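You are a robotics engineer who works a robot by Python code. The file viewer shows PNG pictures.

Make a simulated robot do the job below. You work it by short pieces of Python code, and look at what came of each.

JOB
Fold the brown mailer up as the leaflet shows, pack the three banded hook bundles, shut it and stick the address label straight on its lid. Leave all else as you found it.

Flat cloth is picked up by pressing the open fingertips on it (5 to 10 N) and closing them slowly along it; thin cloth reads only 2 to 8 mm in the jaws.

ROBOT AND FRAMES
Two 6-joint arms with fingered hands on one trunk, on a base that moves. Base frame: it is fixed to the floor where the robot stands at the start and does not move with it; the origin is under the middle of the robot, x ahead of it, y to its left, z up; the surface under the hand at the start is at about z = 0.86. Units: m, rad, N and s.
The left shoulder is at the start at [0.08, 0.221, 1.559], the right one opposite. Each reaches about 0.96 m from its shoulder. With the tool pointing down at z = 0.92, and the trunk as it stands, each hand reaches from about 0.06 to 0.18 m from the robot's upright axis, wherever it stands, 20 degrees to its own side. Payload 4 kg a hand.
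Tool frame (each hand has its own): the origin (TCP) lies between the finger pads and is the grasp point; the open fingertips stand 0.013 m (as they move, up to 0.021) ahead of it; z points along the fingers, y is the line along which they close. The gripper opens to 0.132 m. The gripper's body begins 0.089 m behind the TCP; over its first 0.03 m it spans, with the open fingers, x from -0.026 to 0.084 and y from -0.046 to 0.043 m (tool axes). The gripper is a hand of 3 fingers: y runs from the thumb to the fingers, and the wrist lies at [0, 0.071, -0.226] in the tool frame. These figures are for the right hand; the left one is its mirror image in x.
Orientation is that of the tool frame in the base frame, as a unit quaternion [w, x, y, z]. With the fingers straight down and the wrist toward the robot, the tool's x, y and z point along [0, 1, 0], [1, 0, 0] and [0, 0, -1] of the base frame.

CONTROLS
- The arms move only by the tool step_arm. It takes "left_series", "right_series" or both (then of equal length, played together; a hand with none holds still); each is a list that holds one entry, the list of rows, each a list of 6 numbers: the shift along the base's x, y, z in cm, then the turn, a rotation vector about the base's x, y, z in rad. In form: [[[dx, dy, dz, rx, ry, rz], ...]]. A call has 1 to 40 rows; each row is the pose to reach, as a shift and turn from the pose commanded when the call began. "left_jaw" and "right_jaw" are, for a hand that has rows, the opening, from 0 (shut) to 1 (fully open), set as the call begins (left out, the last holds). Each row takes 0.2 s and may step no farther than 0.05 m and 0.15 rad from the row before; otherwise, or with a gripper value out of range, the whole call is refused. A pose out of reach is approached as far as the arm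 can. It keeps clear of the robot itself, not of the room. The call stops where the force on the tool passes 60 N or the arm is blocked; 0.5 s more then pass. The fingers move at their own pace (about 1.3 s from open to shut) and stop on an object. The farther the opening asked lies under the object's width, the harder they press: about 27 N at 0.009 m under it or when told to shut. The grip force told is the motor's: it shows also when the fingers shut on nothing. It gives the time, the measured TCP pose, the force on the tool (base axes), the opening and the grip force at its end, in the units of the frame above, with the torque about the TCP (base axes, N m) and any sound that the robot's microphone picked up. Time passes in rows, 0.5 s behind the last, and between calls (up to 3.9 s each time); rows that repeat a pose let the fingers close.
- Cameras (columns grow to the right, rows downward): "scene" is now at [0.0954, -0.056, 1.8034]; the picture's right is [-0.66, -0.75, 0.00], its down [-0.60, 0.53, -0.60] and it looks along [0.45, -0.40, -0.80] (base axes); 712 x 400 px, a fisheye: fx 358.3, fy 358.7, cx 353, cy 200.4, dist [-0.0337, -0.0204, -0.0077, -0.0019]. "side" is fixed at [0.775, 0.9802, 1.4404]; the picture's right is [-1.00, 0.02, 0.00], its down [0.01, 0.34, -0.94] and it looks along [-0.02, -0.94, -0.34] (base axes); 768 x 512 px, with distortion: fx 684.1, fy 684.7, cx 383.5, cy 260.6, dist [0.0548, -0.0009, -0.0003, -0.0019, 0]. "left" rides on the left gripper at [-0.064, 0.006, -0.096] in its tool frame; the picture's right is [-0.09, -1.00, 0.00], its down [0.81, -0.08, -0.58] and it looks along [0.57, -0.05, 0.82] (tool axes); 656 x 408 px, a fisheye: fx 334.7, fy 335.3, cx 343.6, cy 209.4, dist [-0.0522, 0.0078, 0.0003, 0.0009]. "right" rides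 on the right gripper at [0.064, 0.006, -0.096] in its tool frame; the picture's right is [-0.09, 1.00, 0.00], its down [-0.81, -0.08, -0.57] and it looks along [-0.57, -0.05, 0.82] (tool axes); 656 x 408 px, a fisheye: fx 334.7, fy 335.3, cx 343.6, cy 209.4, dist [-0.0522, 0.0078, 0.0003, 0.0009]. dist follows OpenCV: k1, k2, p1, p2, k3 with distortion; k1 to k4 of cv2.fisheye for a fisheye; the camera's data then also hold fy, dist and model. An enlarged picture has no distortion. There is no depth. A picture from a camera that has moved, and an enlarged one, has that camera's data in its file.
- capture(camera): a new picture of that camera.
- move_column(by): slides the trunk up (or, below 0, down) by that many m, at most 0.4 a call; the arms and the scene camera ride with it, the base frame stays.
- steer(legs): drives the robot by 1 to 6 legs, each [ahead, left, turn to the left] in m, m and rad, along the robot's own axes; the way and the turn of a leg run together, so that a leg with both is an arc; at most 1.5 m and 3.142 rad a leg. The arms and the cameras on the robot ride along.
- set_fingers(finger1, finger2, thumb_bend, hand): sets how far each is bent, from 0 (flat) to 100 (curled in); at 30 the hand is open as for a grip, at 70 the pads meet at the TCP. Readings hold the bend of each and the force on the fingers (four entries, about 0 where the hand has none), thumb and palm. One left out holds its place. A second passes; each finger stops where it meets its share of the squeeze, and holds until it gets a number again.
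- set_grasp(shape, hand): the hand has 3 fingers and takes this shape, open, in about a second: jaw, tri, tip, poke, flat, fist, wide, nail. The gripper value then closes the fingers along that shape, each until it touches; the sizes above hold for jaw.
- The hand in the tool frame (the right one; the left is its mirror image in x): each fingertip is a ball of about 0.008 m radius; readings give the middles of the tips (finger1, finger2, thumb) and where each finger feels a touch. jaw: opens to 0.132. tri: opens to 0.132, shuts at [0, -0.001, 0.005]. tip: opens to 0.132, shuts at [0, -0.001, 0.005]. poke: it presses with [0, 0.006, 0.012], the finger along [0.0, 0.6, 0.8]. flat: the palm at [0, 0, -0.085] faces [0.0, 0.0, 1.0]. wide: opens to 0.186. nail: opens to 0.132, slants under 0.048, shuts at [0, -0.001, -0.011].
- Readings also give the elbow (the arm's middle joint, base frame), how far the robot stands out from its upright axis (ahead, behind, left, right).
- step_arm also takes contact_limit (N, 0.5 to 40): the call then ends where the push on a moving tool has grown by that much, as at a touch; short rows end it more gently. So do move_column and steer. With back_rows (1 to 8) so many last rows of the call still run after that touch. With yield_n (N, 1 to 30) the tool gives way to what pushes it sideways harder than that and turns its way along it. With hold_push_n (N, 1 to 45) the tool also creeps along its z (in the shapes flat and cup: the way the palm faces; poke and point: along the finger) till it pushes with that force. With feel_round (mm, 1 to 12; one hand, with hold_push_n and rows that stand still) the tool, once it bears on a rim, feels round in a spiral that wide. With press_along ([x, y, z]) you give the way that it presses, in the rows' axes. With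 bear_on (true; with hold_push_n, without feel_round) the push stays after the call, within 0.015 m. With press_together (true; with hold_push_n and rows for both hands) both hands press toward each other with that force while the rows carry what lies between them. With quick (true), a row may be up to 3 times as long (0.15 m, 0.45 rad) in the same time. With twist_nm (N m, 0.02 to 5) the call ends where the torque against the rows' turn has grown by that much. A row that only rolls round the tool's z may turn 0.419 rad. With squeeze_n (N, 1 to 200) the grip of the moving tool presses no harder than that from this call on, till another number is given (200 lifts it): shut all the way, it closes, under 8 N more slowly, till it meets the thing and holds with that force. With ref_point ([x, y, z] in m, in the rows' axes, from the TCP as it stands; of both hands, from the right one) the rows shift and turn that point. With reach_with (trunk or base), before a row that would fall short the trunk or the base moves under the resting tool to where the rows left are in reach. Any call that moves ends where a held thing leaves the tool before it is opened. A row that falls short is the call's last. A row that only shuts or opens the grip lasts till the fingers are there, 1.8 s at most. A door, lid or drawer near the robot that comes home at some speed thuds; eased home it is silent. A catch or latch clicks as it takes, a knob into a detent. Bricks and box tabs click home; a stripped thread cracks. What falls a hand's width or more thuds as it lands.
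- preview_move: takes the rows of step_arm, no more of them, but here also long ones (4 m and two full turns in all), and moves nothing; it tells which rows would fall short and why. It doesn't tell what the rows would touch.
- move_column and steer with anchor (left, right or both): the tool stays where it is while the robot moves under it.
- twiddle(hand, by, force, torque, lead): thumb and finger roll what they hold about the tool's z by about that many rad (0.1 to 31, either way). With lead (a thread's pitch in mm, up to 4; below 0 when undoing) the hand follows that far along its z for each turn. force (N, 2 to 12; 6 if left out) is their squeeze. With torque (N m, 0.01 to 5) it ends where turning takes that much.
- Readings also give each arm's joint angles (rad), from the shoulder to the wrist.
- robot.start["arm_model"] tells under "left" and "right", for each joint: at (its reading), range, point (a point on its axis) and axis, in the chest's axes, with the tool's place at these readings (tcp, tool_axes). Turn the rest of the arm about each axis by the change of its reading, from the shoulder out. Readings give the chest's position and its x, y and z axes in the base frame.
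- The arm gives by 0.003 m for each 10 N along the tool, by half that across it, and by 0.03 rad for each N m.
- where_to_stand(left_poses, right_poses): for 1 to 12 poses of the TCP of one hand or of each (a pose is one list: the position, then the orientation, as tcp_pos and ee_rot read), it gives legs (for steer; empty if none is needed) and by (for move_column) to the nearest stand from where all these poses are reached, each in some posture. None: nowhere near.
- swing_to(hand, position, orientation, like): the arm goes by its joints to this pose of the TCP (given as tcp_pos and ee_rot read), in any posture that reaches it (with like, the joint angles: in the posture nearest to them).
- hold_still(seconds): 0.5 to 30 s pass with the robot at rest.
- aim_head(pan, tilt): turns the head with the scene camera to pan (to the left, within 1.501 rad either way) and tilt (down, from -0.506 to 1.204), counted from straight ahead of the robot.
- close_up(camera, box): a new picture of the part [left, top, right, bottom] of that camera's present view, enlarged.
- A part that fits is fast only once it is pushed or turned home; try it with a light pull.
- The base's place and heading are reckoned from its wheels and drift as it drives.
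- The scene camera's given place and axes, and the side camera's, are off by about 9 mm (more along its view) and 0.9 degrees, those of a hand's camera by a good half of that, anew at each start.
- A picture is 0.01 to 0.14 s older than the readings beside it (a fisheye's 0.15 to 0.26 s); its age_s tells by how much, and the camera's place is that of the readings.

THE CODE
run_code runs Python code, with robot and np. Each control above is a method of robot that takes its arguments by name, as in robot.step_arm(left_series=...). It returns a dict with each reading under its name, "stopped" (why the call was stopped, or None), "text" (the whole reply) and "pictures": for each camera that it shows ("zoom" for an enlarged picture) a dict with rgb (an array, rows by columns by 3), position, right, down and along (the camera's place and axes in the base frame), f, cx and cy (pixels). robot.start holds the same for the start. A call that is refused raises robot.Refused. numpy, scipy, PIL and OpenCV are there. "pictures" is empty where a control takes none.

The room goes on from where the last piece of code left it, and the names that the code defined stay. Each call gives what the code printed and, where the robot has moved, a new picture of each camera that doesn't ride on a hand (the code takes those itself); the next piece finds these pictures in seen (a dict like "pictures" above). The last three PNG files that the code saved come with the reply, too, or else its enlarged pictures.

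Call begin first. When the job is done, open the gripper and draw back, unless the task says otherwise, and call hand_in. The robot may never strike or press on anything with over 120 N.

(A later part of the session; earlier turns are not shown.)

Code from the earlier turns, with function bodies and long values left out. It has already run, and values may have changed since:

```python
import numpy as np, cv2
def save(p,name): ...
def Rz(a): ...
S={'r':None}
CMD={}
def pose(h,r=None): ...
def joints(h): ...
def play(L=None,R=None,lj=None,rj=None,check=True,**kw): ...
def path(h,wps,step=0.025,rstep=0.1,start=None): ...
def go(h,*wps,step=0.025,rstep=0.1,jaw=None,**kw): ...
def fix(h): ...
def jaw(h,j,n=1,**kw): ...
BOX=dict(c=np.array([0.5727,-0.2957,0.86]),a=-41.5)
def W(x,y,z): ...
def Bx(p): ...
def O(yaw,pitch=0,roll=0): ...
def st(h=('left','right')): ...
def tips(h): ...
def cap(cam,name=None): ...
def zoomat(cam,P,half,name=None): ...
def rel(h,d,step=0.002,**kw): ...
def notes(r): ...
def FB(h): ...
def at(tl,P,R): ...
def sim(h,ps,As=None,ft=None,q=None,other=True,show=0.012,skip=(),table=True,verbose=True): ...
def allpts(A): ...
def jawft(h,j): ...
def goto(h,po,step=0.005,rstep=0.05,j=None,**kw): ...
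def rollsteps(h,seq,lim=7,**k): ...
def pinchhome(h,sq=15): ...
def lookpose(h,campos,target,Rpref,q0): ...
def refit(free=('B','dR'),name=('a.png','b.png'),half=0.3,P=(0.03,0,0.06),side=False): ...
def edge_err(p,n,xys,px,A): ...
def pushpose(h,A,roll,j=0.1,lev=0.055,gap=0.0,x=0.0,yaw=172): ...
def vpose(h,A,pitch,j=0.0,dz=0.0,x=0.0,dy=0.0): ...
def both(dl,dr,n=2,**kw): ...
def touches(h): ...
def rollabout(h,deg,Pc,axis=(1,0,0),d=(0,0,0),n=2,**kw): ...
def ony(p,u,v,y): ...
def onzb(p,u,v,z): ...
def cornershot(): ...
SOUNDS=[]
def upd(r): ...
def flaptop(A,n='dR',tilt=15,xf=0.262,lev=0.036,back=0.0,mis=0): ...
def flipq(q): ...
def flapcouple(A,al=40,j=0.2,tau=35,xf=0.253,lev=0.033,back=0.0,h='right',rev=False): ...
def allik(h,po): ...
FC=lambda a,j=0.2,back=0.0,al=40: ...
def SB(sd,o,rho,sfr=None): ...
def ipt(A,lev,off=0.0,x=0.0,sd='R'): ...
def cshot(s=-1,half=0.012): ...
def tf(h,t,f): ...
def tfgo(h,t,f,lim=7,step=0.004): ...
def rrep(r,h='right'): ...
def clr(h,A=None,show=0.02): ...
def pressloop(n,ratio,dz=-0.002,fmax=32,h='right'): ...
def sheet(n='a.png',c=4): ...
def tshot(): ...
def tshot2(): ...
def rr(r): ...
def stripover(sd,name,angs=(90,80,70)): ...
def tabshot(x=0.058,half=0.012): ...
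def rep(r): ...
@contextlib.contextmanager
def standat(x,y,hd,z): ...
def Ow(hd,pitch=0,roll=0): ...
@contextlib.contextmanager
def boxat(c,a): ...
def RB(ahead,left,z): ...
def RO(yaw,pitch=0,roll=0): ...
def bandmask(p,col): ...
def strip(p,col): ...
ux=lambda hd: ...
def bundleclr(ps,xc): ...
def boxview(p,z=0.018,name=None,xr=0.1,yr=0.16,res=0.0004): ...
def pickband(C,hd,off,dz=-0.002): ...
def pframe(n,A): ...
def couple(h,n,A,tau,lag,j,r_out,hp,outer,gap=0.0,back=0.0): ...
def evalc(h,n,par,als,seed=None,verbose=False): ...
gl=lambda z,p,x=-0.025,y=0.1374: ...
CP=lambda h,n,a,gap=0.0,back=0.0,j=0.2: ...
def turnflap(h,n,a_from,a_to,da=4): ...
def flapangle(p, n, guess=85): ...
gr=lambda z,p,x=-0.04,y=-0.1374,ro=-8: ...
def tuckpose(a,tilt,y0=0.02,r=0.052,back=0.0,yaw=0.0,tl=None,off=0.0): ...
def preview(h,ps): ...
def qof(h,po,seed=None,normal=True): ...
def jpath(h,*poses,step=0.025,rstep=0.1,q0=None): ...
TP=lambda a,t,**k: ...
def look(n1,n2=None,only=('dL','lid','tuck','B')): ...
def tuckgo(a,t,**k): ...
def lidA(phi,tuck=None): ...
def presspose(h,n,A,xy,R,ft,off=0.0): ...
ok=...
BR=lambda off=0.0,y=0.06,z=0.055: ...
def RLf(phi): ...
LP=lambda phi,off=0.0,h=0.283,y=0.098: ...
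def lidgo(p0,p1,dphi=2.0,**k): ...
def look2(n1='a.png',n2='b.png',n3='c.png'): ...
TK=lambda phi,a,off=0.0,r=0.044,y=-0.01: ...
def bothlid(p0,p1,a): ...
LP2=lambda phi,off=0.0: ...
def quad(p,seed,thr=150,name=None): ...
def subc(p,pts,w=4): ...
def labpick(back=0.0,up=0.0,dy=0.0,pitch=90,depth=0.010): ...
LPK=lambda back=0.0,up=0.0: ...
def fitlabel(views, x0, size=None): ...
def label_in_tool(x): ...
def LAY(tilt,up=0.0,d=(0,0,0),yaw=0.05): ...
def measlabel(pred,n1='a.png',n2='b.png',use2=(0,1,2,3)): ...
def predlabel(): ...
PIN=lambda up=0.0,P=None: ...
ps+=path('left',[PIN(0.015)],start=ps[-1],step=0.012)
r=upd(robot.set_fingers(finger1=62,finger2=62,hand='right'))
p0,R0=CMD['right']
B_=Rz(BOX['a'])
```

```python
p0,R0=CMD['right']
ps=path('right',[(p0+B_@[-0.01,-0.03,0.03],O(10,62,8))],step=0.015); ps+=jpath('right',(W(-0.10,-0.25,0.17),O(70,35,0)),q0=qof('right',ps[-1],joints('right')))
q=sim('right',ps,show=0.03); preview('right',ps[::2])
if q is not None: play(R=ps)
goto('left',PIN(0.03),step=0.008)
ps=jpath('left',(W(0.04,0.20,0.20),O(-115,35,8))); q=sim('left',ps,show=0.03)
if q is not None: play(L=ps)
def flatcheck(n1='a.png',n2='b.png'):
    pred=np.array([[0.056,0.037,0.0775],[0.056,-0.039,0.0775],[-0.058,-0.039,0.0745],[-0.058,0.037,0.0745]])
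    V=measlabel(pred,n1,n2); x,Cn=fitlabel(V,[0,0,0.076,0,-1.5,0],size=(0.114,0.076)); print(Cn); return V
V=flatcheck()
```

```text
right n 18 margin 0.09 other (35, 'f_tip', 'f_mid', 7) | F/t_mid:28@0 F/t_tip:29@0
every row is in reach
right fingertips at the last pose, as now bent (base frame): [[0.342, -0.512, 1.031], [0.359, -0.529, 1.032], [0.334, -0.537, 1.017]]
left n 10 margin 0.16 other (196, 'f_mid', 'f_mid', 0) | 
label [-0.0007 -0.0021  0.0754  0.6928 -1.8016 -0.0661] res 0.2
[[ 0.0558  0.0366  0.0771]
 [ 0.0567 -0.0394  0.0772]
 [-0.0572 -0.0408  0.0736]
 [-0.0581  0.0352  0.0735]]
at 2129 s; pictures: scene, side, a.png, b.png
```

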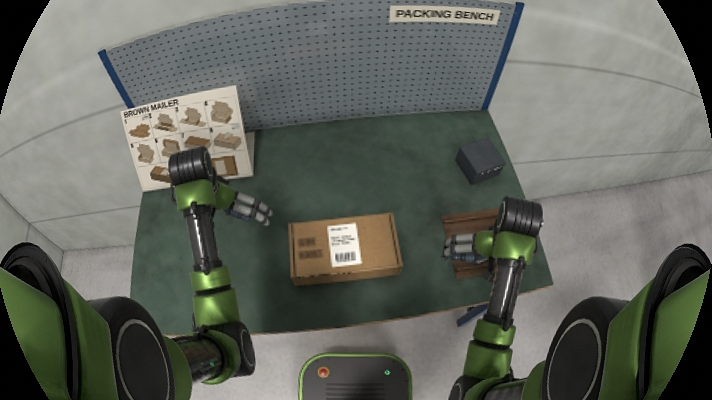

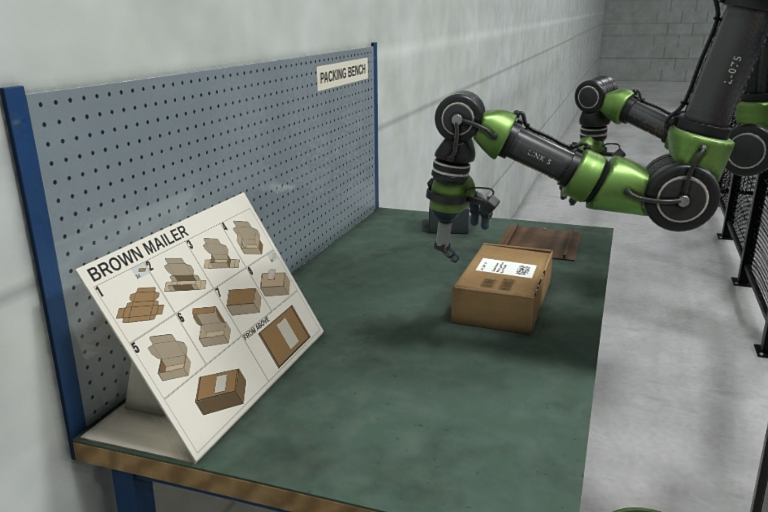

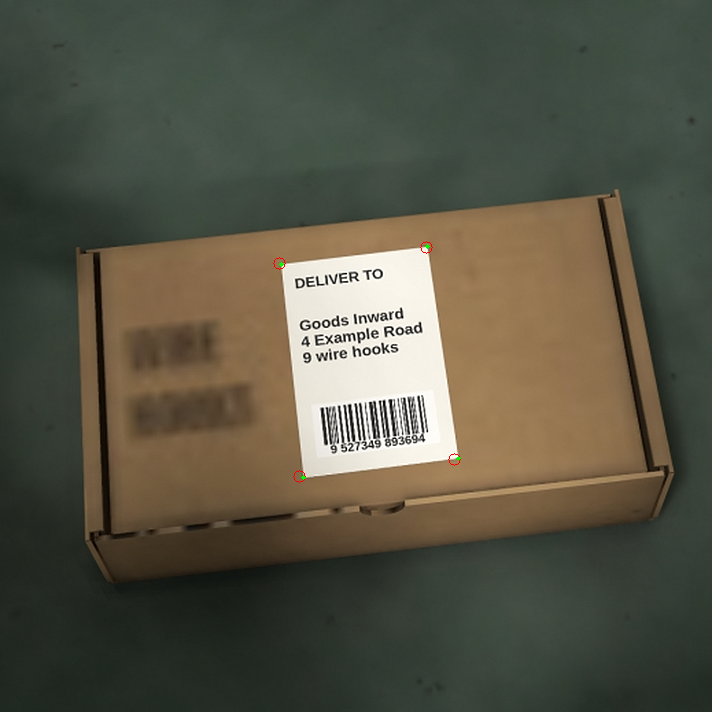

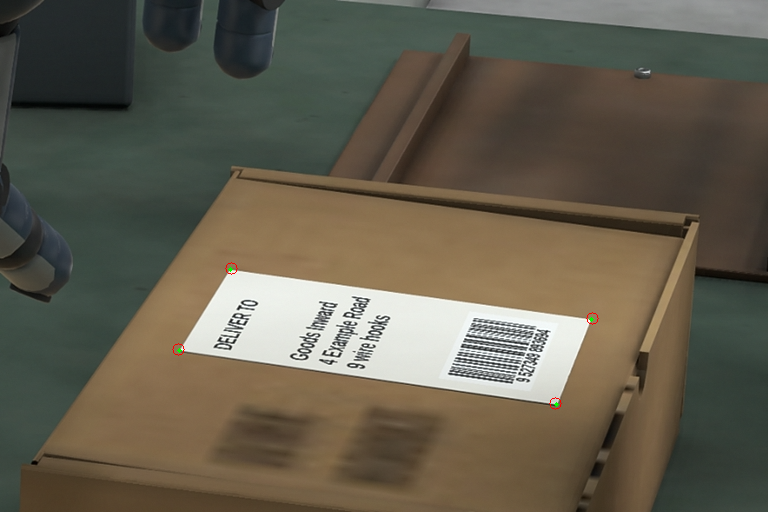

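```python
RPz=O(-160,0,0); ftz=jawft('left',0.0); cen=ftz.mean(0)
lz=lambda x:0.0754+0.0315*(x+0.0007)
PR=lambda x,y,up: at(cen,(x,y,lz(x)+0.0085+up),RPz)
ps=jpath('left',PR(0,0.10,0.07),PR(0,-0.002,0.03)); q=sim('left',ps,ft=ftz,show=0.03)
play(L=ps,lj=0.0,squeeze_n=200); fix('left')
def presslabel(x,y,N=10,t=2):
    go('left',PR(x,y,0.012),step=0.012); go('left',PR(x,y,0.004),step=0.004)
    r=go('left',PR(x,y,-0.008),step=0.001,contact_limit=N); f0=FB('left')
    r2=upd(robot.hold_still(seconds=t)); notes(r2); f1=FB('left')
    if f1[2]<0.7*N:
        rel('left',[0,0,-min(0.002,(N-f1[2])*0.0003)]); r2=upd(robot.hold_still(seconds=t)); notes(r2)
    print((x,y),'F',f0.round(1),f1.round(1),FB('left').round(1),tips('left')[:,2].round(4))
    p,R=CMD['left']; goto('left',(p+[0,0,0.012],R),step=0.004)
presslabel(0.0,-0.002,12,3)
save(zoomat('side',(0.0,0,0.10),0.12),'a.png')
```

```text
left n 17 margin 0.20 other (168, 'wj', 'f_prox', 16) | lid/f_tip:30@16
STOP stopped in row 12 (left hand): the force on the tool changed by as much as was asked; the commanded pose now lies on the row's line, as far along as the tool got
(0.0, -0.002) F [-0.2  0.2  3. ] [ 0.8 -0.6  2.7] [-0.7  1.1  7.2] [0.0857 0.0856 0.0887]
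at 2146 s; pictures: scene, side, a.png
```

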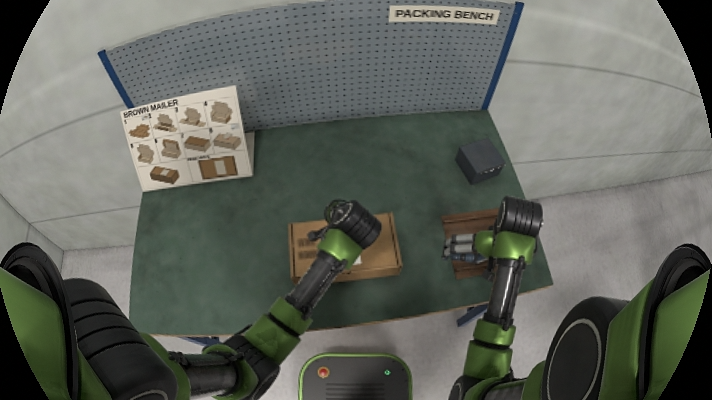

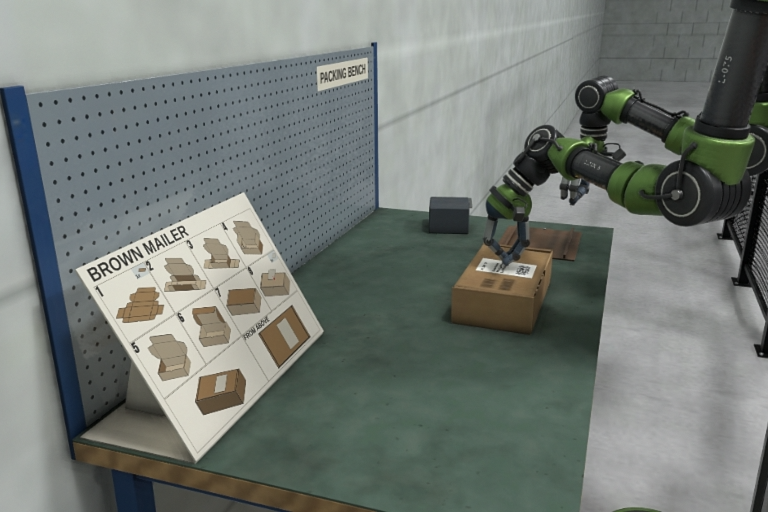

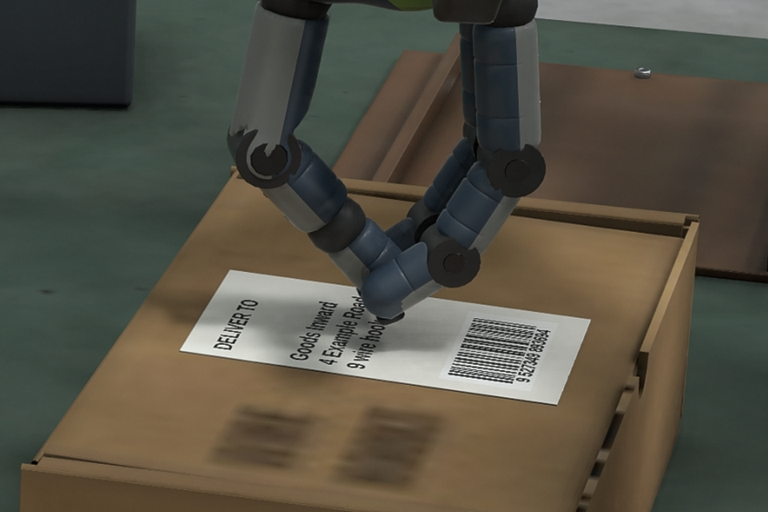

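```python
def press2(x,y,N=10,rows=10):
    go('left',PR(x,y,0.012),step=0.015); go('left',PR(x,y,0.004),step=0.004)
    r=go('left',PR(x,y,-0.004),step=0.0015,contact_limit=3) if False else None
    r=play(L=[CMD['left']]*rows,check=False,hold_push_n=N); print((x,y),FB('left').round(1),tips('left')[:,2].round(4))
    p,R=pose('left'); goto('left',PR(x,y,0.012),step=0.005)
for x,y in((0.040,0.017),(0.040,-0.021),(0.0,-0.021),(-0.040,-0.022),(-0.040,0.016),(0.0,0.017),(0.0,-0.002)):
    press2(x,y)
go('left',PR(0,-0.002,0.03))
ps=jpath('left',(W(0.04,0.20,0.20),O(-115,35,8))); q=sim('left',ps,show=0.03)
if q is not None: play(L=ps)
V=flatcheck(); print(SOUNDS[-3:])
```

```text
(0.04, 0.017) [-2.7  0.6 10.6] [0.0865 0.0863 0.0886]
(0.04, -0.021) [-2.7  0.7 10. ] [0.0864 0.0862 0.0882]
(0.0, -0.021) [-3.   0.8 11.1] [0.0853 0.0843 0.0871]
(-0.04, -0.022) [-0.7  0.7  8.6] [0.0846 0.0843 0.0864]
(-0.04, 0.016) [-3.3 -0.3  8.9] [0.0832 0.0835 0.086 ]
(0.0, 0.017) [-2.8 -0.3 10.8] [0.0844 0.084  0.0866]
(0.0, -0.002) [-2.2  1.1  9.9] [0.0856 0.0855 0.0878]
left n 12 margin 0.16 other (190, 'wj', 'f_prox', 0) | 
label [-0.0006 -0.0017  0.0755  0.6771 -1.8016 -0.0684] res 0.3
[[ 0.0559  0.0369  0.0772]
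 [ 0.0568 -0.0391  0.0773]
 [-0.0571 -0.0404  0.0737]
 [-0.058   0.0356  0.0737]]
[(1249.7, 'heard: click, click')]
at 2187 s; pictures: scene, side, a.png, b.png
```

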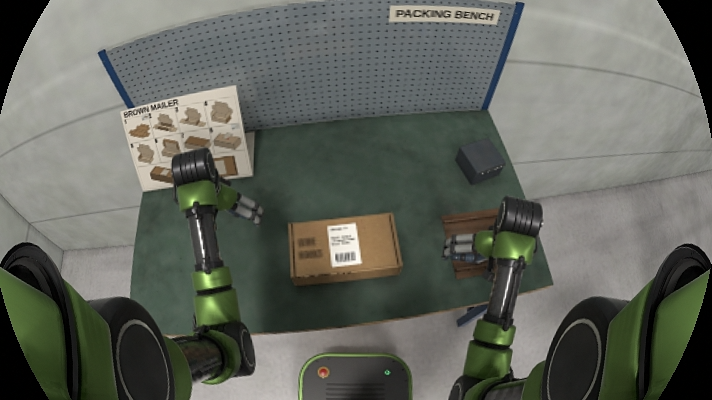

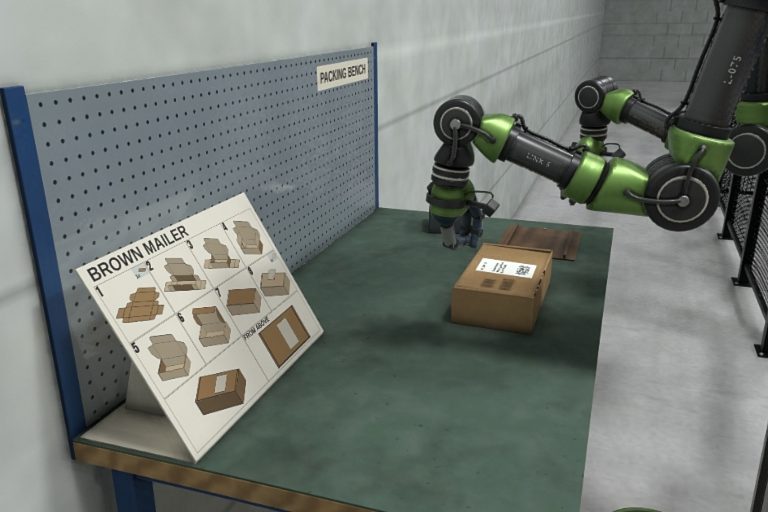

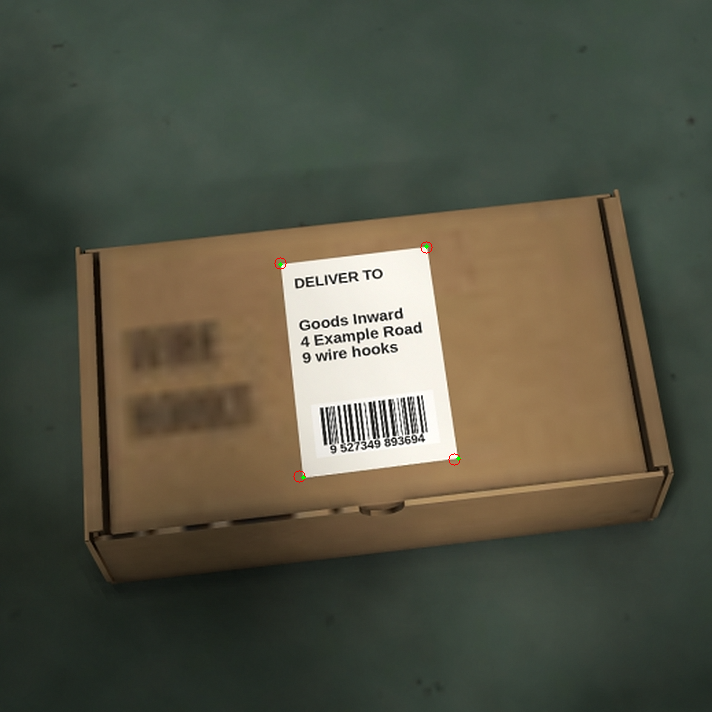

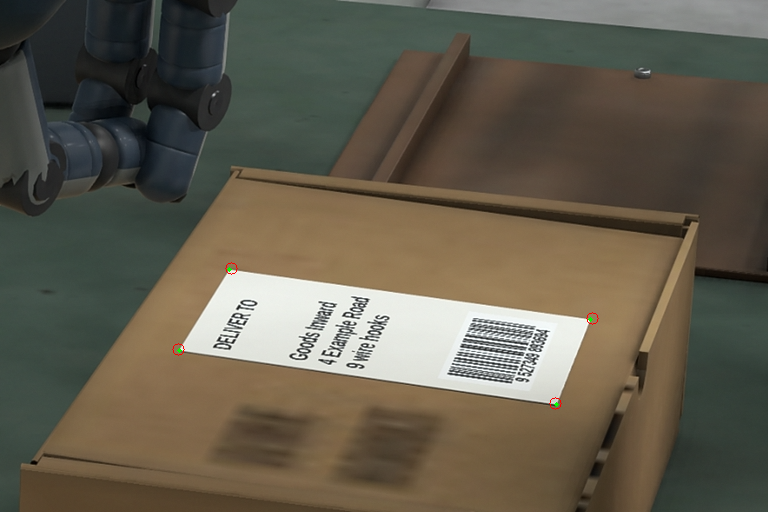

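```python
ps=jpath('left',PR(0,0.10,0.07),PR(-0.035,-0.01,0.03)); q=sim('left',ps,ft=ftz,show=0.03); play(L=ps); fix('left')
go('left',PR(-0.035,-0.01,0.004),step=0.006)
play(L=[CMD['left']]*8,check=False,hold_push_n=4); print(FB('left'))
for k in range(3):
    p,R=CMD['left']; ps=path('left',[(p+Rz(BOX['a'])@[0,0.003,0],R)],step=0.001); play(L=ps+[ps[-1]],check=False,hold_push_n=4); print(FB('left').round(1),Bx(pose('left')[0]).round(4))
p,R=pose('left'); goto('left',(p+[0,0,0.03],R),step=0.005)
ps=jpath('left',(W(0.04,0.20,0.20),O(-115,35,8))); q=sim('left',ps,show=0.03)
if q is not None: play(L=ps)
V=flatcheck(); refit(free=(),P=(0,0,0.05),half=0.2,name=(None,None));
```

```text
left n 17 margin 0.21 other (159, 'wj', 'f_prox', 16) | lid/f_tip:30@16
[-1.8681  0.6711  4.6   ]
[-0.5 -1.   4.2] [-0.033  -0.0056  0.0871]
[-0.3 -1.2  4.3] [-0.0315 -0.0036  0.0864]
[ 0.2 -1.3  3.4] [-0.0313 -0.0007  0.0856]
left n 12 margin 0.17 other (186, 'wj', 'f_prox', 0) | 
label [-0.0006 -0.0018  0.0755  0.6651 -1.8007 -0.0704] res 0.2
[[ 0.0559  0.0369  0.0772]
 [ 0.0568 -0.0391  0.0773]
 [-0.0571 -0.0404  0.0737]
 [-0.058   0.0356  0.0736]]
fit {} shift mm [ 0.3 -0.1] turn 0.02 side [-0.  0. -0.] [(166, 0.26), (160, 0.26)]
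{'c': array([ 0.5012, -0.3492,  0.8598]), 'a': np.float64(-21.137422432195315)}
at 2203 s; pictures: scene, side, a.png, b.png
```

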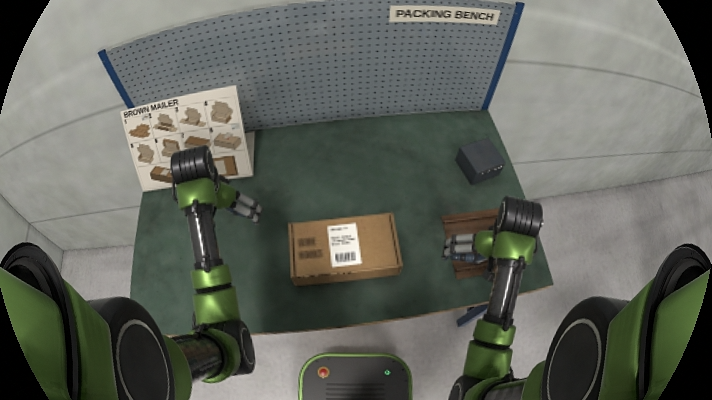

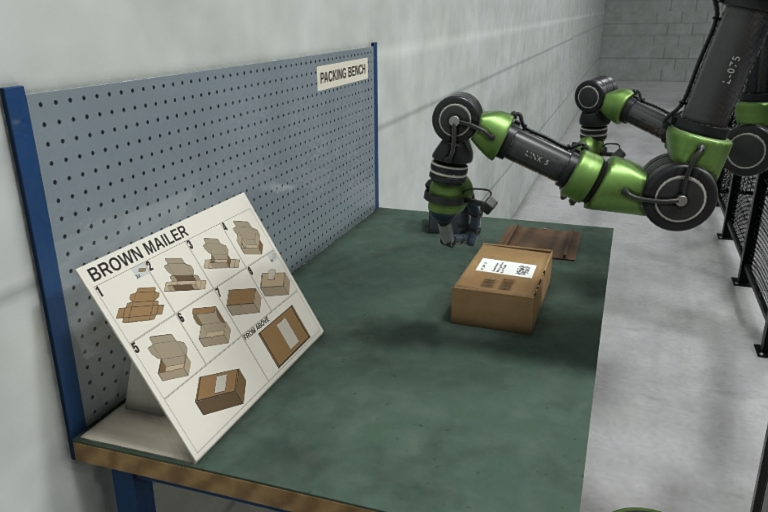

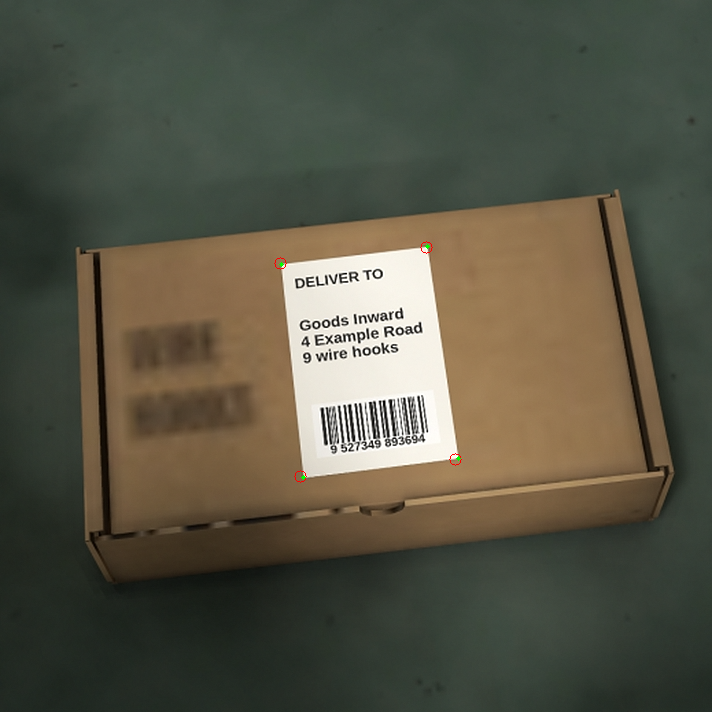

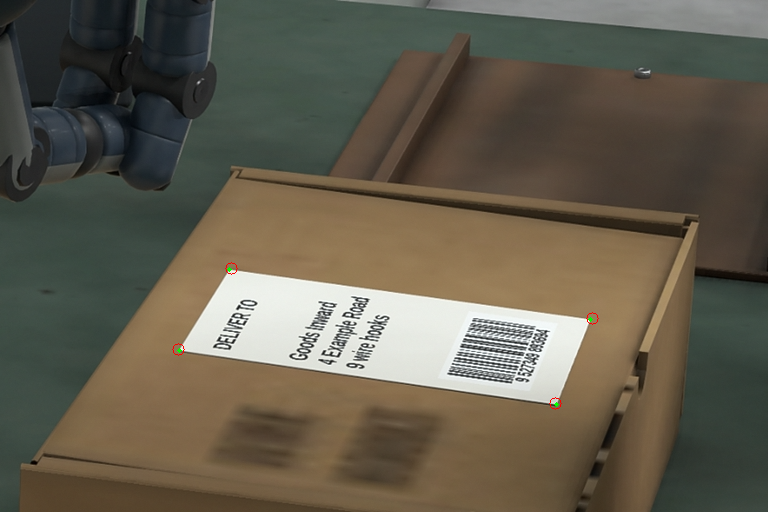

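```python
jaw('right',0.75,5,squeeze_n=200)
for k in range(3):
    r=upd(robot.set_fingers(thumb_bend=98,hand='right'))
    if S['r']['right_bend'][2]>92: break
ftp=np.array(S['r']['right_fingertips']); print(ftp,S['r']['right_bend'])
RD_=O(0,48,0); fm=ftp[:2].mean(0)
PD=lambda x,y,up: at(fm,(x,y,lz(x)+0.0085+up),RD_)
ps=jpath('right',PD(-0.035,-0.12,0.07),PD(-0.03,-0.004,0.03)); q=sim('right',ps,ft=ftp,show=0.03); preview('right',ps[::2])
sim('right',[PD(-0.03,-0.004,0.0)],ft=ftp,q=q,show=0.03)
```

```text
[[ 0.0115  0.0573  0.0045]
 [-0.0122  0.0567  0.0059]
 [-0.0002  0.0197 -0.0196]] [40.0, 40.0, 97.0]
right n 19 margin 0.12 other (134, 'wj', 'elbow', 18) | F/t_mid:10@18 F/t_prox:23@16 F/t_tip:11@18 lid/f_tip:29@18 lid/t_mid:15@18 lid/t_prox:28@17 lid/t_tip:16@18 tuck/t_mid:16@18 tuck/t_prox:27@17 tuck/t_tip:17@18
every row is in reach
right fingertips at the last pose, as now bent (base frame): [[0.475, -0.331, 0.974], [0.467, -0.353, 0.973], [0.431, -0.326, 0.962]]
right n 1 margin 0.63 other (142, 'wj', 'elbow', 0) | F/f_mid:24@0 F/f_prox:24@0 F/t_mid:0@0 F/t_prox:25@0 F/t_tip:-8@0 lid/f_mid:11@0 lid/f_prox:26@0 lid/f_tip:-1@0 lid/t_mid:6@0 lid/t_tip:-8@0 tuck/f_mid:27@0 tuck/f_prox:28@0 tuck/t_mid:4@0 tuck/t_prox:29@0 tuck/t_tip:-8@0
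at 2206 s; pictures: scene, side
```

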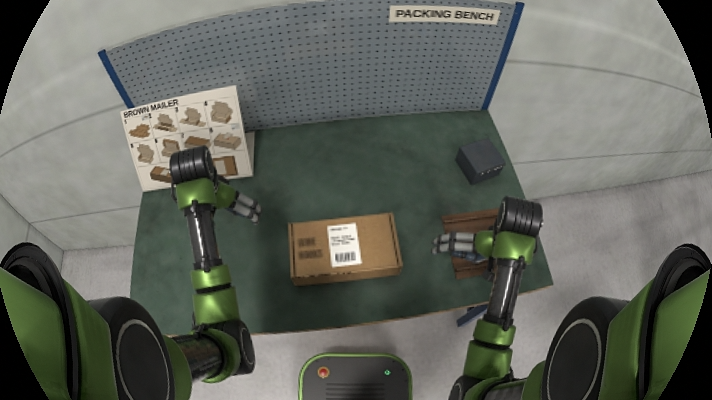

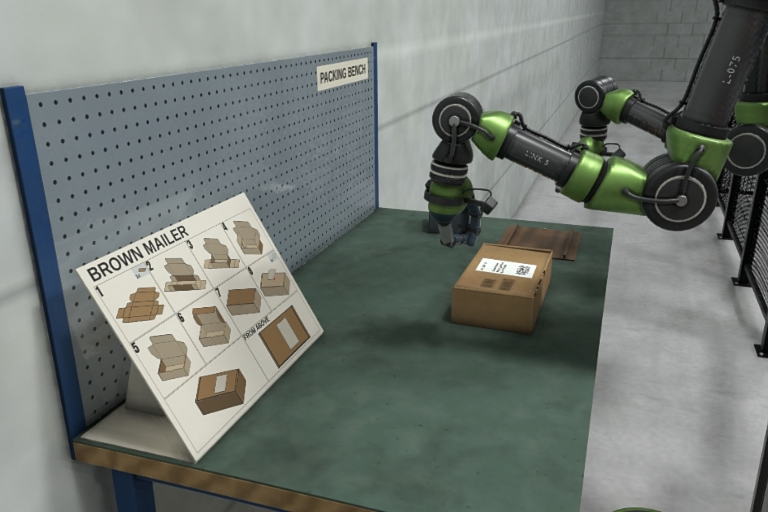

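```python
jaw('right',0.85,10); ftp=np.array(S['r']['right_fingertips']); print(ftp); fm=ftp[:2].mean(0); RD_=O(0,28,0)
ps=jpath('right',PD(-0.06,-0.12,0.09),PD(-0.03,-0.004,0.03)); q=sim('right',ps,ft=ftp,show=0.03); preview('right',ps[::2])
ok=q is not None and sim('right',[PD(-0.03,-0.004,0.0)],ft=ftp,q=q,show=0.03) is not None
if ok:
    play(R=ps); fix('right'); go('right',PD(-0.03,-0.004,0.004),step=0.005)
    r=go('right',PD(-0.03,-0.004,-0.004),step=0.001,contact_limit=3); st('right')
    for k in range(5):
        if FB('right')[2]>2.8: break
        rel('right',[0,0,-0.0005]); upd(robot.hold_still(seconds=0.5))
    st('right'); save(zoomat('side',(-0.02,0,0.09),0.08),'c.png')
```

```text
[[ 0.0122  0.0634  0.0051]
 [-0.012   0.0632  0.0052]
 [-0.0007 -0.0646  0.0036]]
Traceback (most recent call last):
  File "code270", line 2, in <module>
    ps=jpath('right',PD(-0.06,-0.12,0.09),PD(-0.03,-0.004,0.03)); q=sim('right',ps,ft=ftp,show=0.03); preview('right',ps[::2])
  File "code223", line 11, in jpath
    q1=qof(h,po,q); f=lambda t:fkw(h,q+(q1-q)*t)[:2]; S_=[f(t) for t in np.linspace(0,1,21)]
  File "code223", line 6, in qof
    if not so: raise RuntimeError('no ik')
               ^^^^^^^^^^^^^^^^^^^^^^^^^^^
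RuntimeError: no ik
at 2209 s; pictures: scene, side
```

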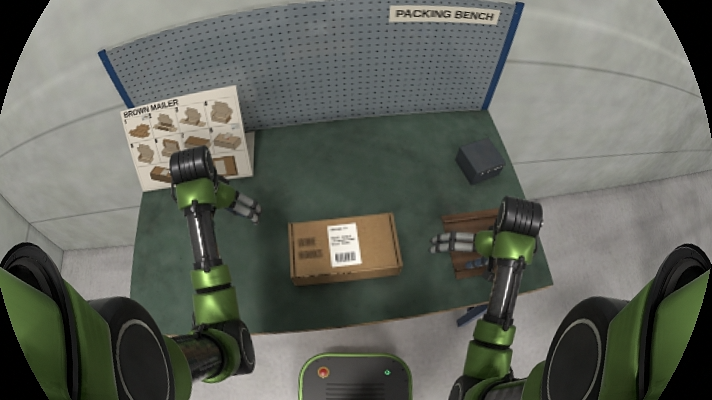

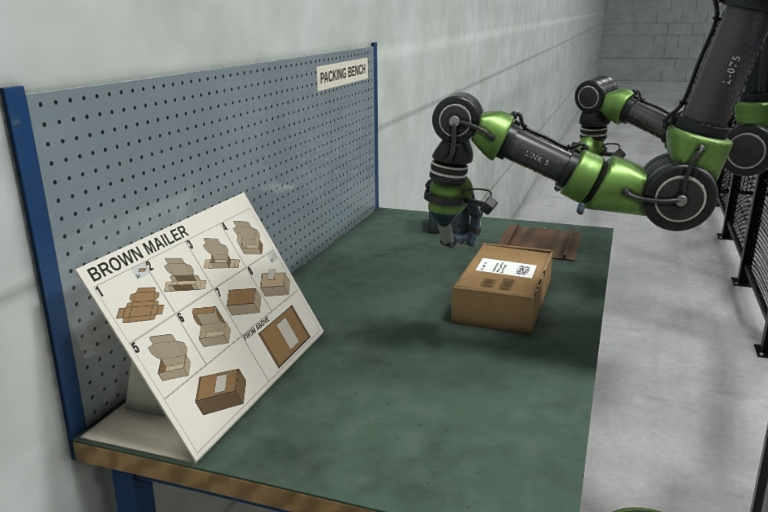

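```python
RD_=O(8,30,4)
via=at(fm,(-0.07,-0.12,0.185),O(30,45,5))
ps=jpath('right',via,PD(-0.03,-0.004,0.025)); q=sim('right',ps,ft=ftp,show=0.03); preview('right',ps[::2])
ok=q is not None and sim('right',[PD(-0.03,-0.004,0.0)],ft=ftp,q=q,show=0.03) is not None
```

```text
right n 15 margin 0.12 other (165, 'wj', 'elbow', 14) | lid/f_tip:24@14
every row is in reach
right fingertips at the last pose, as now bent (base frame): [[0.473, -0.331, 0.97], [0.469, -0.354, 0.969], [0.362, -0.317, 0.905]]
right n 1 margin 0.27 other (168, 'wj', 'elbow', 0) | F/f_mid:29@0 lid/f_mid:12@0 lid/f_tip:-1@0 table/t_mid:26@0 table/t_tip:12@0
at 2209 s; pictures: scene, side
```

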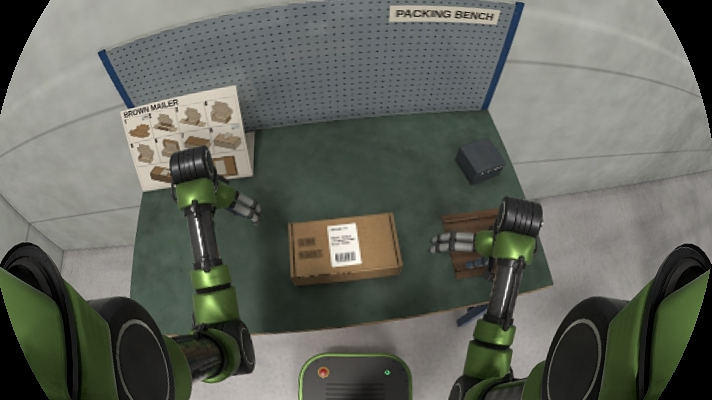

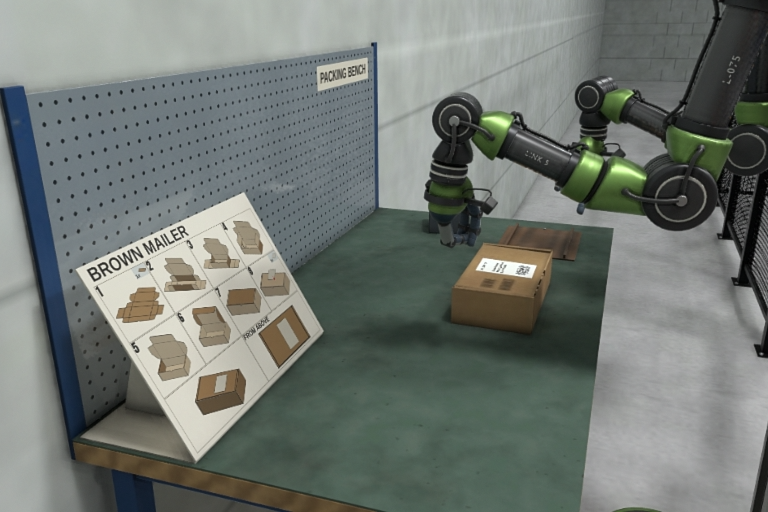

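```python
play(R=ps); fix('right'); go('right',PD(-0.03,-0.004,0.004),step=0.005)
r=go('right',PD(-0.03,-0.004,-0.004),step=0.001,contact_limit=3); st('right')
for k in range(6):
    upd(robot.hold_still(seconds=1))
    if FB('right')[2]>2.8: break
    rel('right',[0,0,-0.0006])
st('right'); save(zoomat('side',(-0.02,0,0.09),0.08),'c.png')
for k in range(4):
    p,R=CMD['right']; goto('right',(p+Rz(BOX['a'])@[0,0.0012,0],R),step=0.0006); upd(robot.hold_still(seconds=0.5)); print(FB('right').round(1),Bx(pose('right')[0]).round(4))
p,R=CMD['right']; goto('right',(p+[0,0,0.025],R),step=0.005)
ps=jpath('right',via,(W(-0.10,-0.27,0.20),O(100,30,0))); q=sim('right',ps,show=0.03)
if q is not None: play(R=ps)
V=flatcheck(); refit(free=(),P=(0,0,0.05),half=0.2,name=(None,None));
```

```text
right B [-0.0873 -0.0111  0.0549] cmd-meas [ 0.0006 -0.0013 -0.0031] F_B [-1.   0.8  3. ] op 0.1121 g 0.1 ff [0.4, 2.3, 0.0, 0.1, 0.0, 0.0]
right B [-0.087  -0.0112  0.0551] cmd-meas [ 0.0002 -0.0012 -0.0033] F_B [-0.7  0.1  3.4] op 0.1113 g 0.1 ff [0.2, 2.9, 0.1, 0.0, 0.0, 0.1]
[-0.  -0.5  4.2] [-0.0874 -0.0108  0.0545]
[-0.5 -0.6  3.3] [-0.0871 -0.0105  0.0544]
[ 0.4 -1.6  4.2] [-0.0862 -0.0077  0.0545]
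[ 0.3 -1.2  4.3] [-0.0872 -0.0079  0.0533]
right n 20 margin 0.07 other (192, 'wj', 'elbow', 0) | 
label [-0.0009 -0.0017  0.0755  0.6721 -1.8179 -0.0654] res 0.5
[[ 0.0556  0.037   0.0772]
 [ 0.0565 -0.039   0.0773]
 [-0.0574 -0.0404  0.0737]
 [-0.0583  0.0356  0.0736]]
fit {} shift mm [-0.  0.] turn -0.01 side [-0.  0. -0.] [(164, 0.26), (159, 0.25)]
{'c': array([ 0.5012, -0.3492,  0.8598]), 'a': np.float64(-21.143000765292655)}
at 2229 s; pictures: scene, side, c.png, a.png, b.png
```

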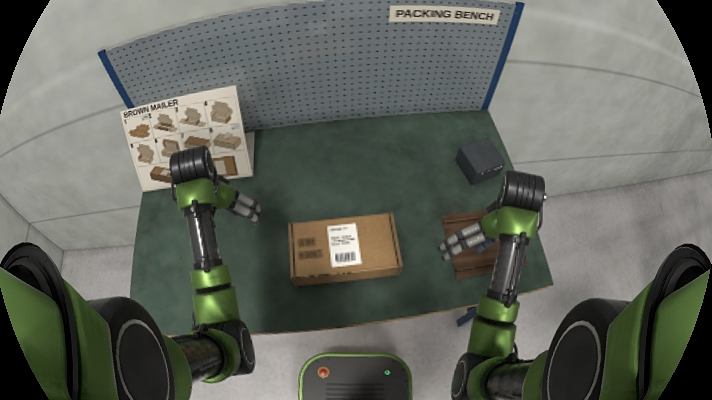

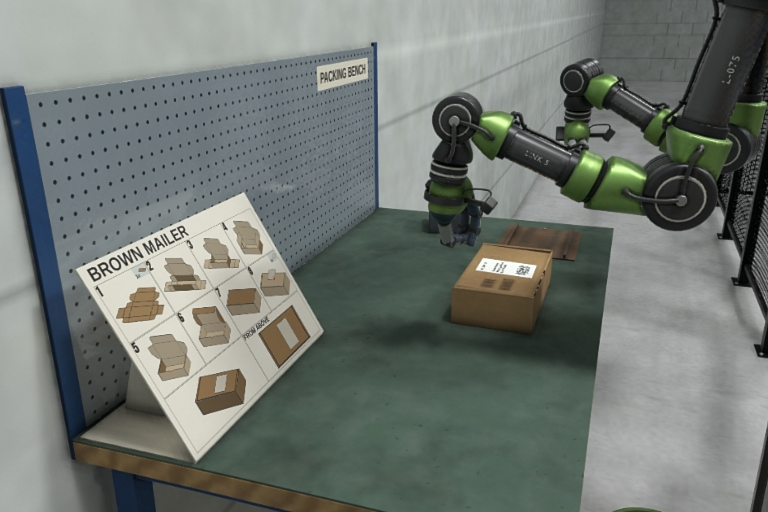

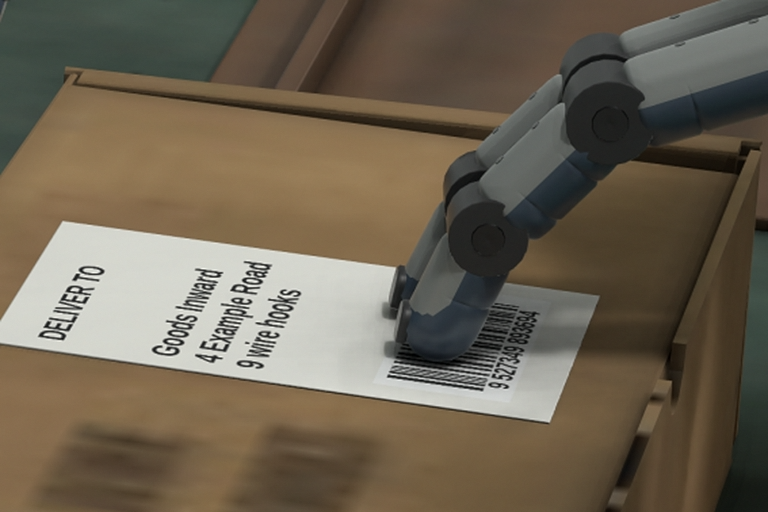

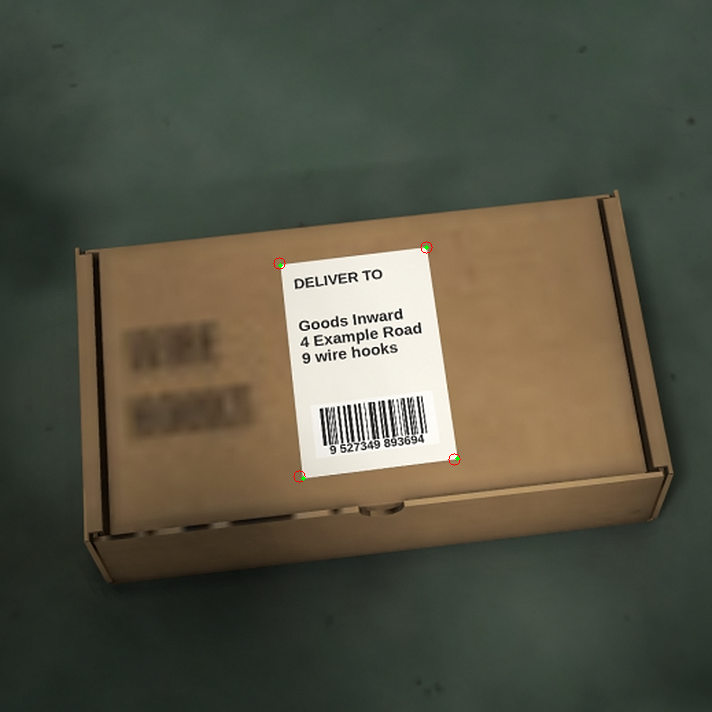

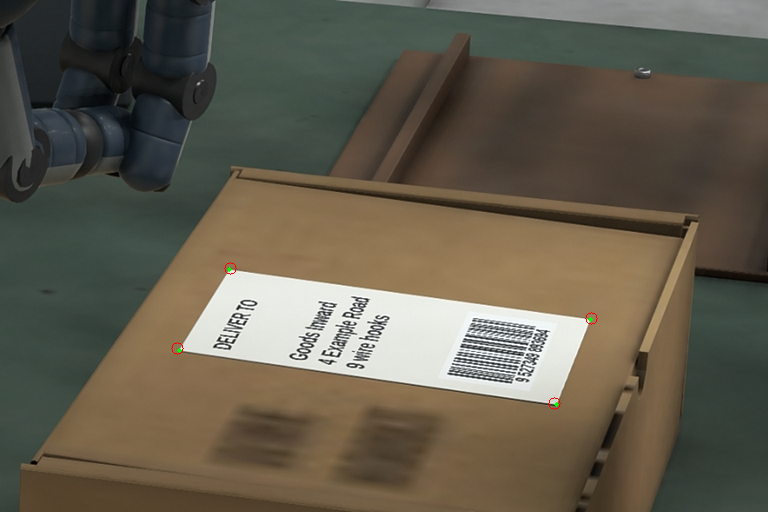

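```python
RD_=O(4,30,0); f1=ftp[0]
PE=lambda x,y,up: at(f1,(x,y,lz(x)+0.0075+up),RD_)
ps=jpath('right',via,PE(-0.035,-0.052,0.02)); q=sim('right',ps,ft=ftp,show=0.02)
play(R=ps); fix('right'); go('right',PE(-0.035,-0.052,0.004),step=0.004)
r=go('right',PE(-0.035,-0.052,-0.004),step=0.001,contact_limit=3); 
for k in range(6):
    upd(robot.hold_still(seconds=1))
    if FB('right')[2]>2.5: break
    rel('right',[0,0,-0.0006])
st('right'); print(tips('right')[:2])
for k in range(8):
    p,R=CMD['right']; goto('right',(p+Rz(BOX['a'])@[0,0.002,0],R),step=0.001); upd(robot.hold_still(seconds=0.5)); t=tips('right')[0]; print(FB('right').round(1),t.round(4),[round(v,1) for v in S['r']['right finger forces'][:2]] if 'right finger forces' in S['r'] else '')
    if t[1]>-0.0395: break
save(zoomat('scene',(-0.03,-0.02,0.08),0.07),'c.png')
p,R=CMD['right']; goto('right',(p+[0,0,0.025],R),step=0.005)
ps=jpath('right',via,(W(-0.10,-0.27,0.20),O(100,30,0))); q=sim('right',ps,show=0.03)
if q is not None: play(R=ps)
V=flatcheck(); refit(free=(),P=(0,0,0.05),half=0.2,name=(None,None));
```

```text
right n 19 margin 0.08 other (201, 'wj', 'elbow', 18) | lid/f_tip:19@18
STOP stopped in row 8 (right hand): the force on the tool changed by as much as was asked; the commanded pose now lies on the row's line, as far along as the tool got
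right B [-0.0899 -0.0691  0.0535] cmd-meas [-0.0025 -0.0001 -0.0016] F_B [0.3 0.3 3.1] op 0.1112 g 0.0 ff [1.1, 1.6, 0.1, 0.1, 0.0, 0.1]
[[-0.0334 -0.0531  0.0819]
 [-0.0314 -0.0769  0.0818]]
[-0.1 -0.6  2. ] [-0.0324 -0.0518  0.0815] 
[-0.2 -1.1  2.3] [-0.0321 -0.0503  0.0809] 
[ 0.4 -1.5  2.1] [-0.0328 -0.0481  0.081 ] 
[ 0.3 -1.3  2.4] [-0.0326 -0.0465  0.0818] 
[ 1.  -1.4  2.4] [-0.0335 -0.0447  0.0807] 
[-0.7 -1.7  3.8] [-0.0336 -0.0419  0.0811] 
[ 0.7 -1.1  2.6] [-0.0345 -0.0395  0.0807] 
[0.  0.  2.6] [-0.0357 -0.0375  0.0819] 
right n 19 margin 0.08 other (214, 'wj', 'elbow', 0) | 
label [-0.0009 -0.0015  0.0755  0.667  -1.8079 -0.0594] res 0.6
[[ 0.0556  0.0371  0.0773]
 [ 0.0565 -0.0389  0.0773]
 [-0.0575 -0.0402  0.0738]
 [-0.0583  0.0358  0.0737]]
fit {} shift mm [-0.1  0.1] turn 0.00 side [-0.  0. -0.] [(166, 0.27), (159, 0.25)]
{'c': array([ 0.5011, -0.3491,  0.8598]), 'a': np.float64(-21.14097731124241)}
at 2254 s; pictures: scene, side, c.png, a.png, b.png
```

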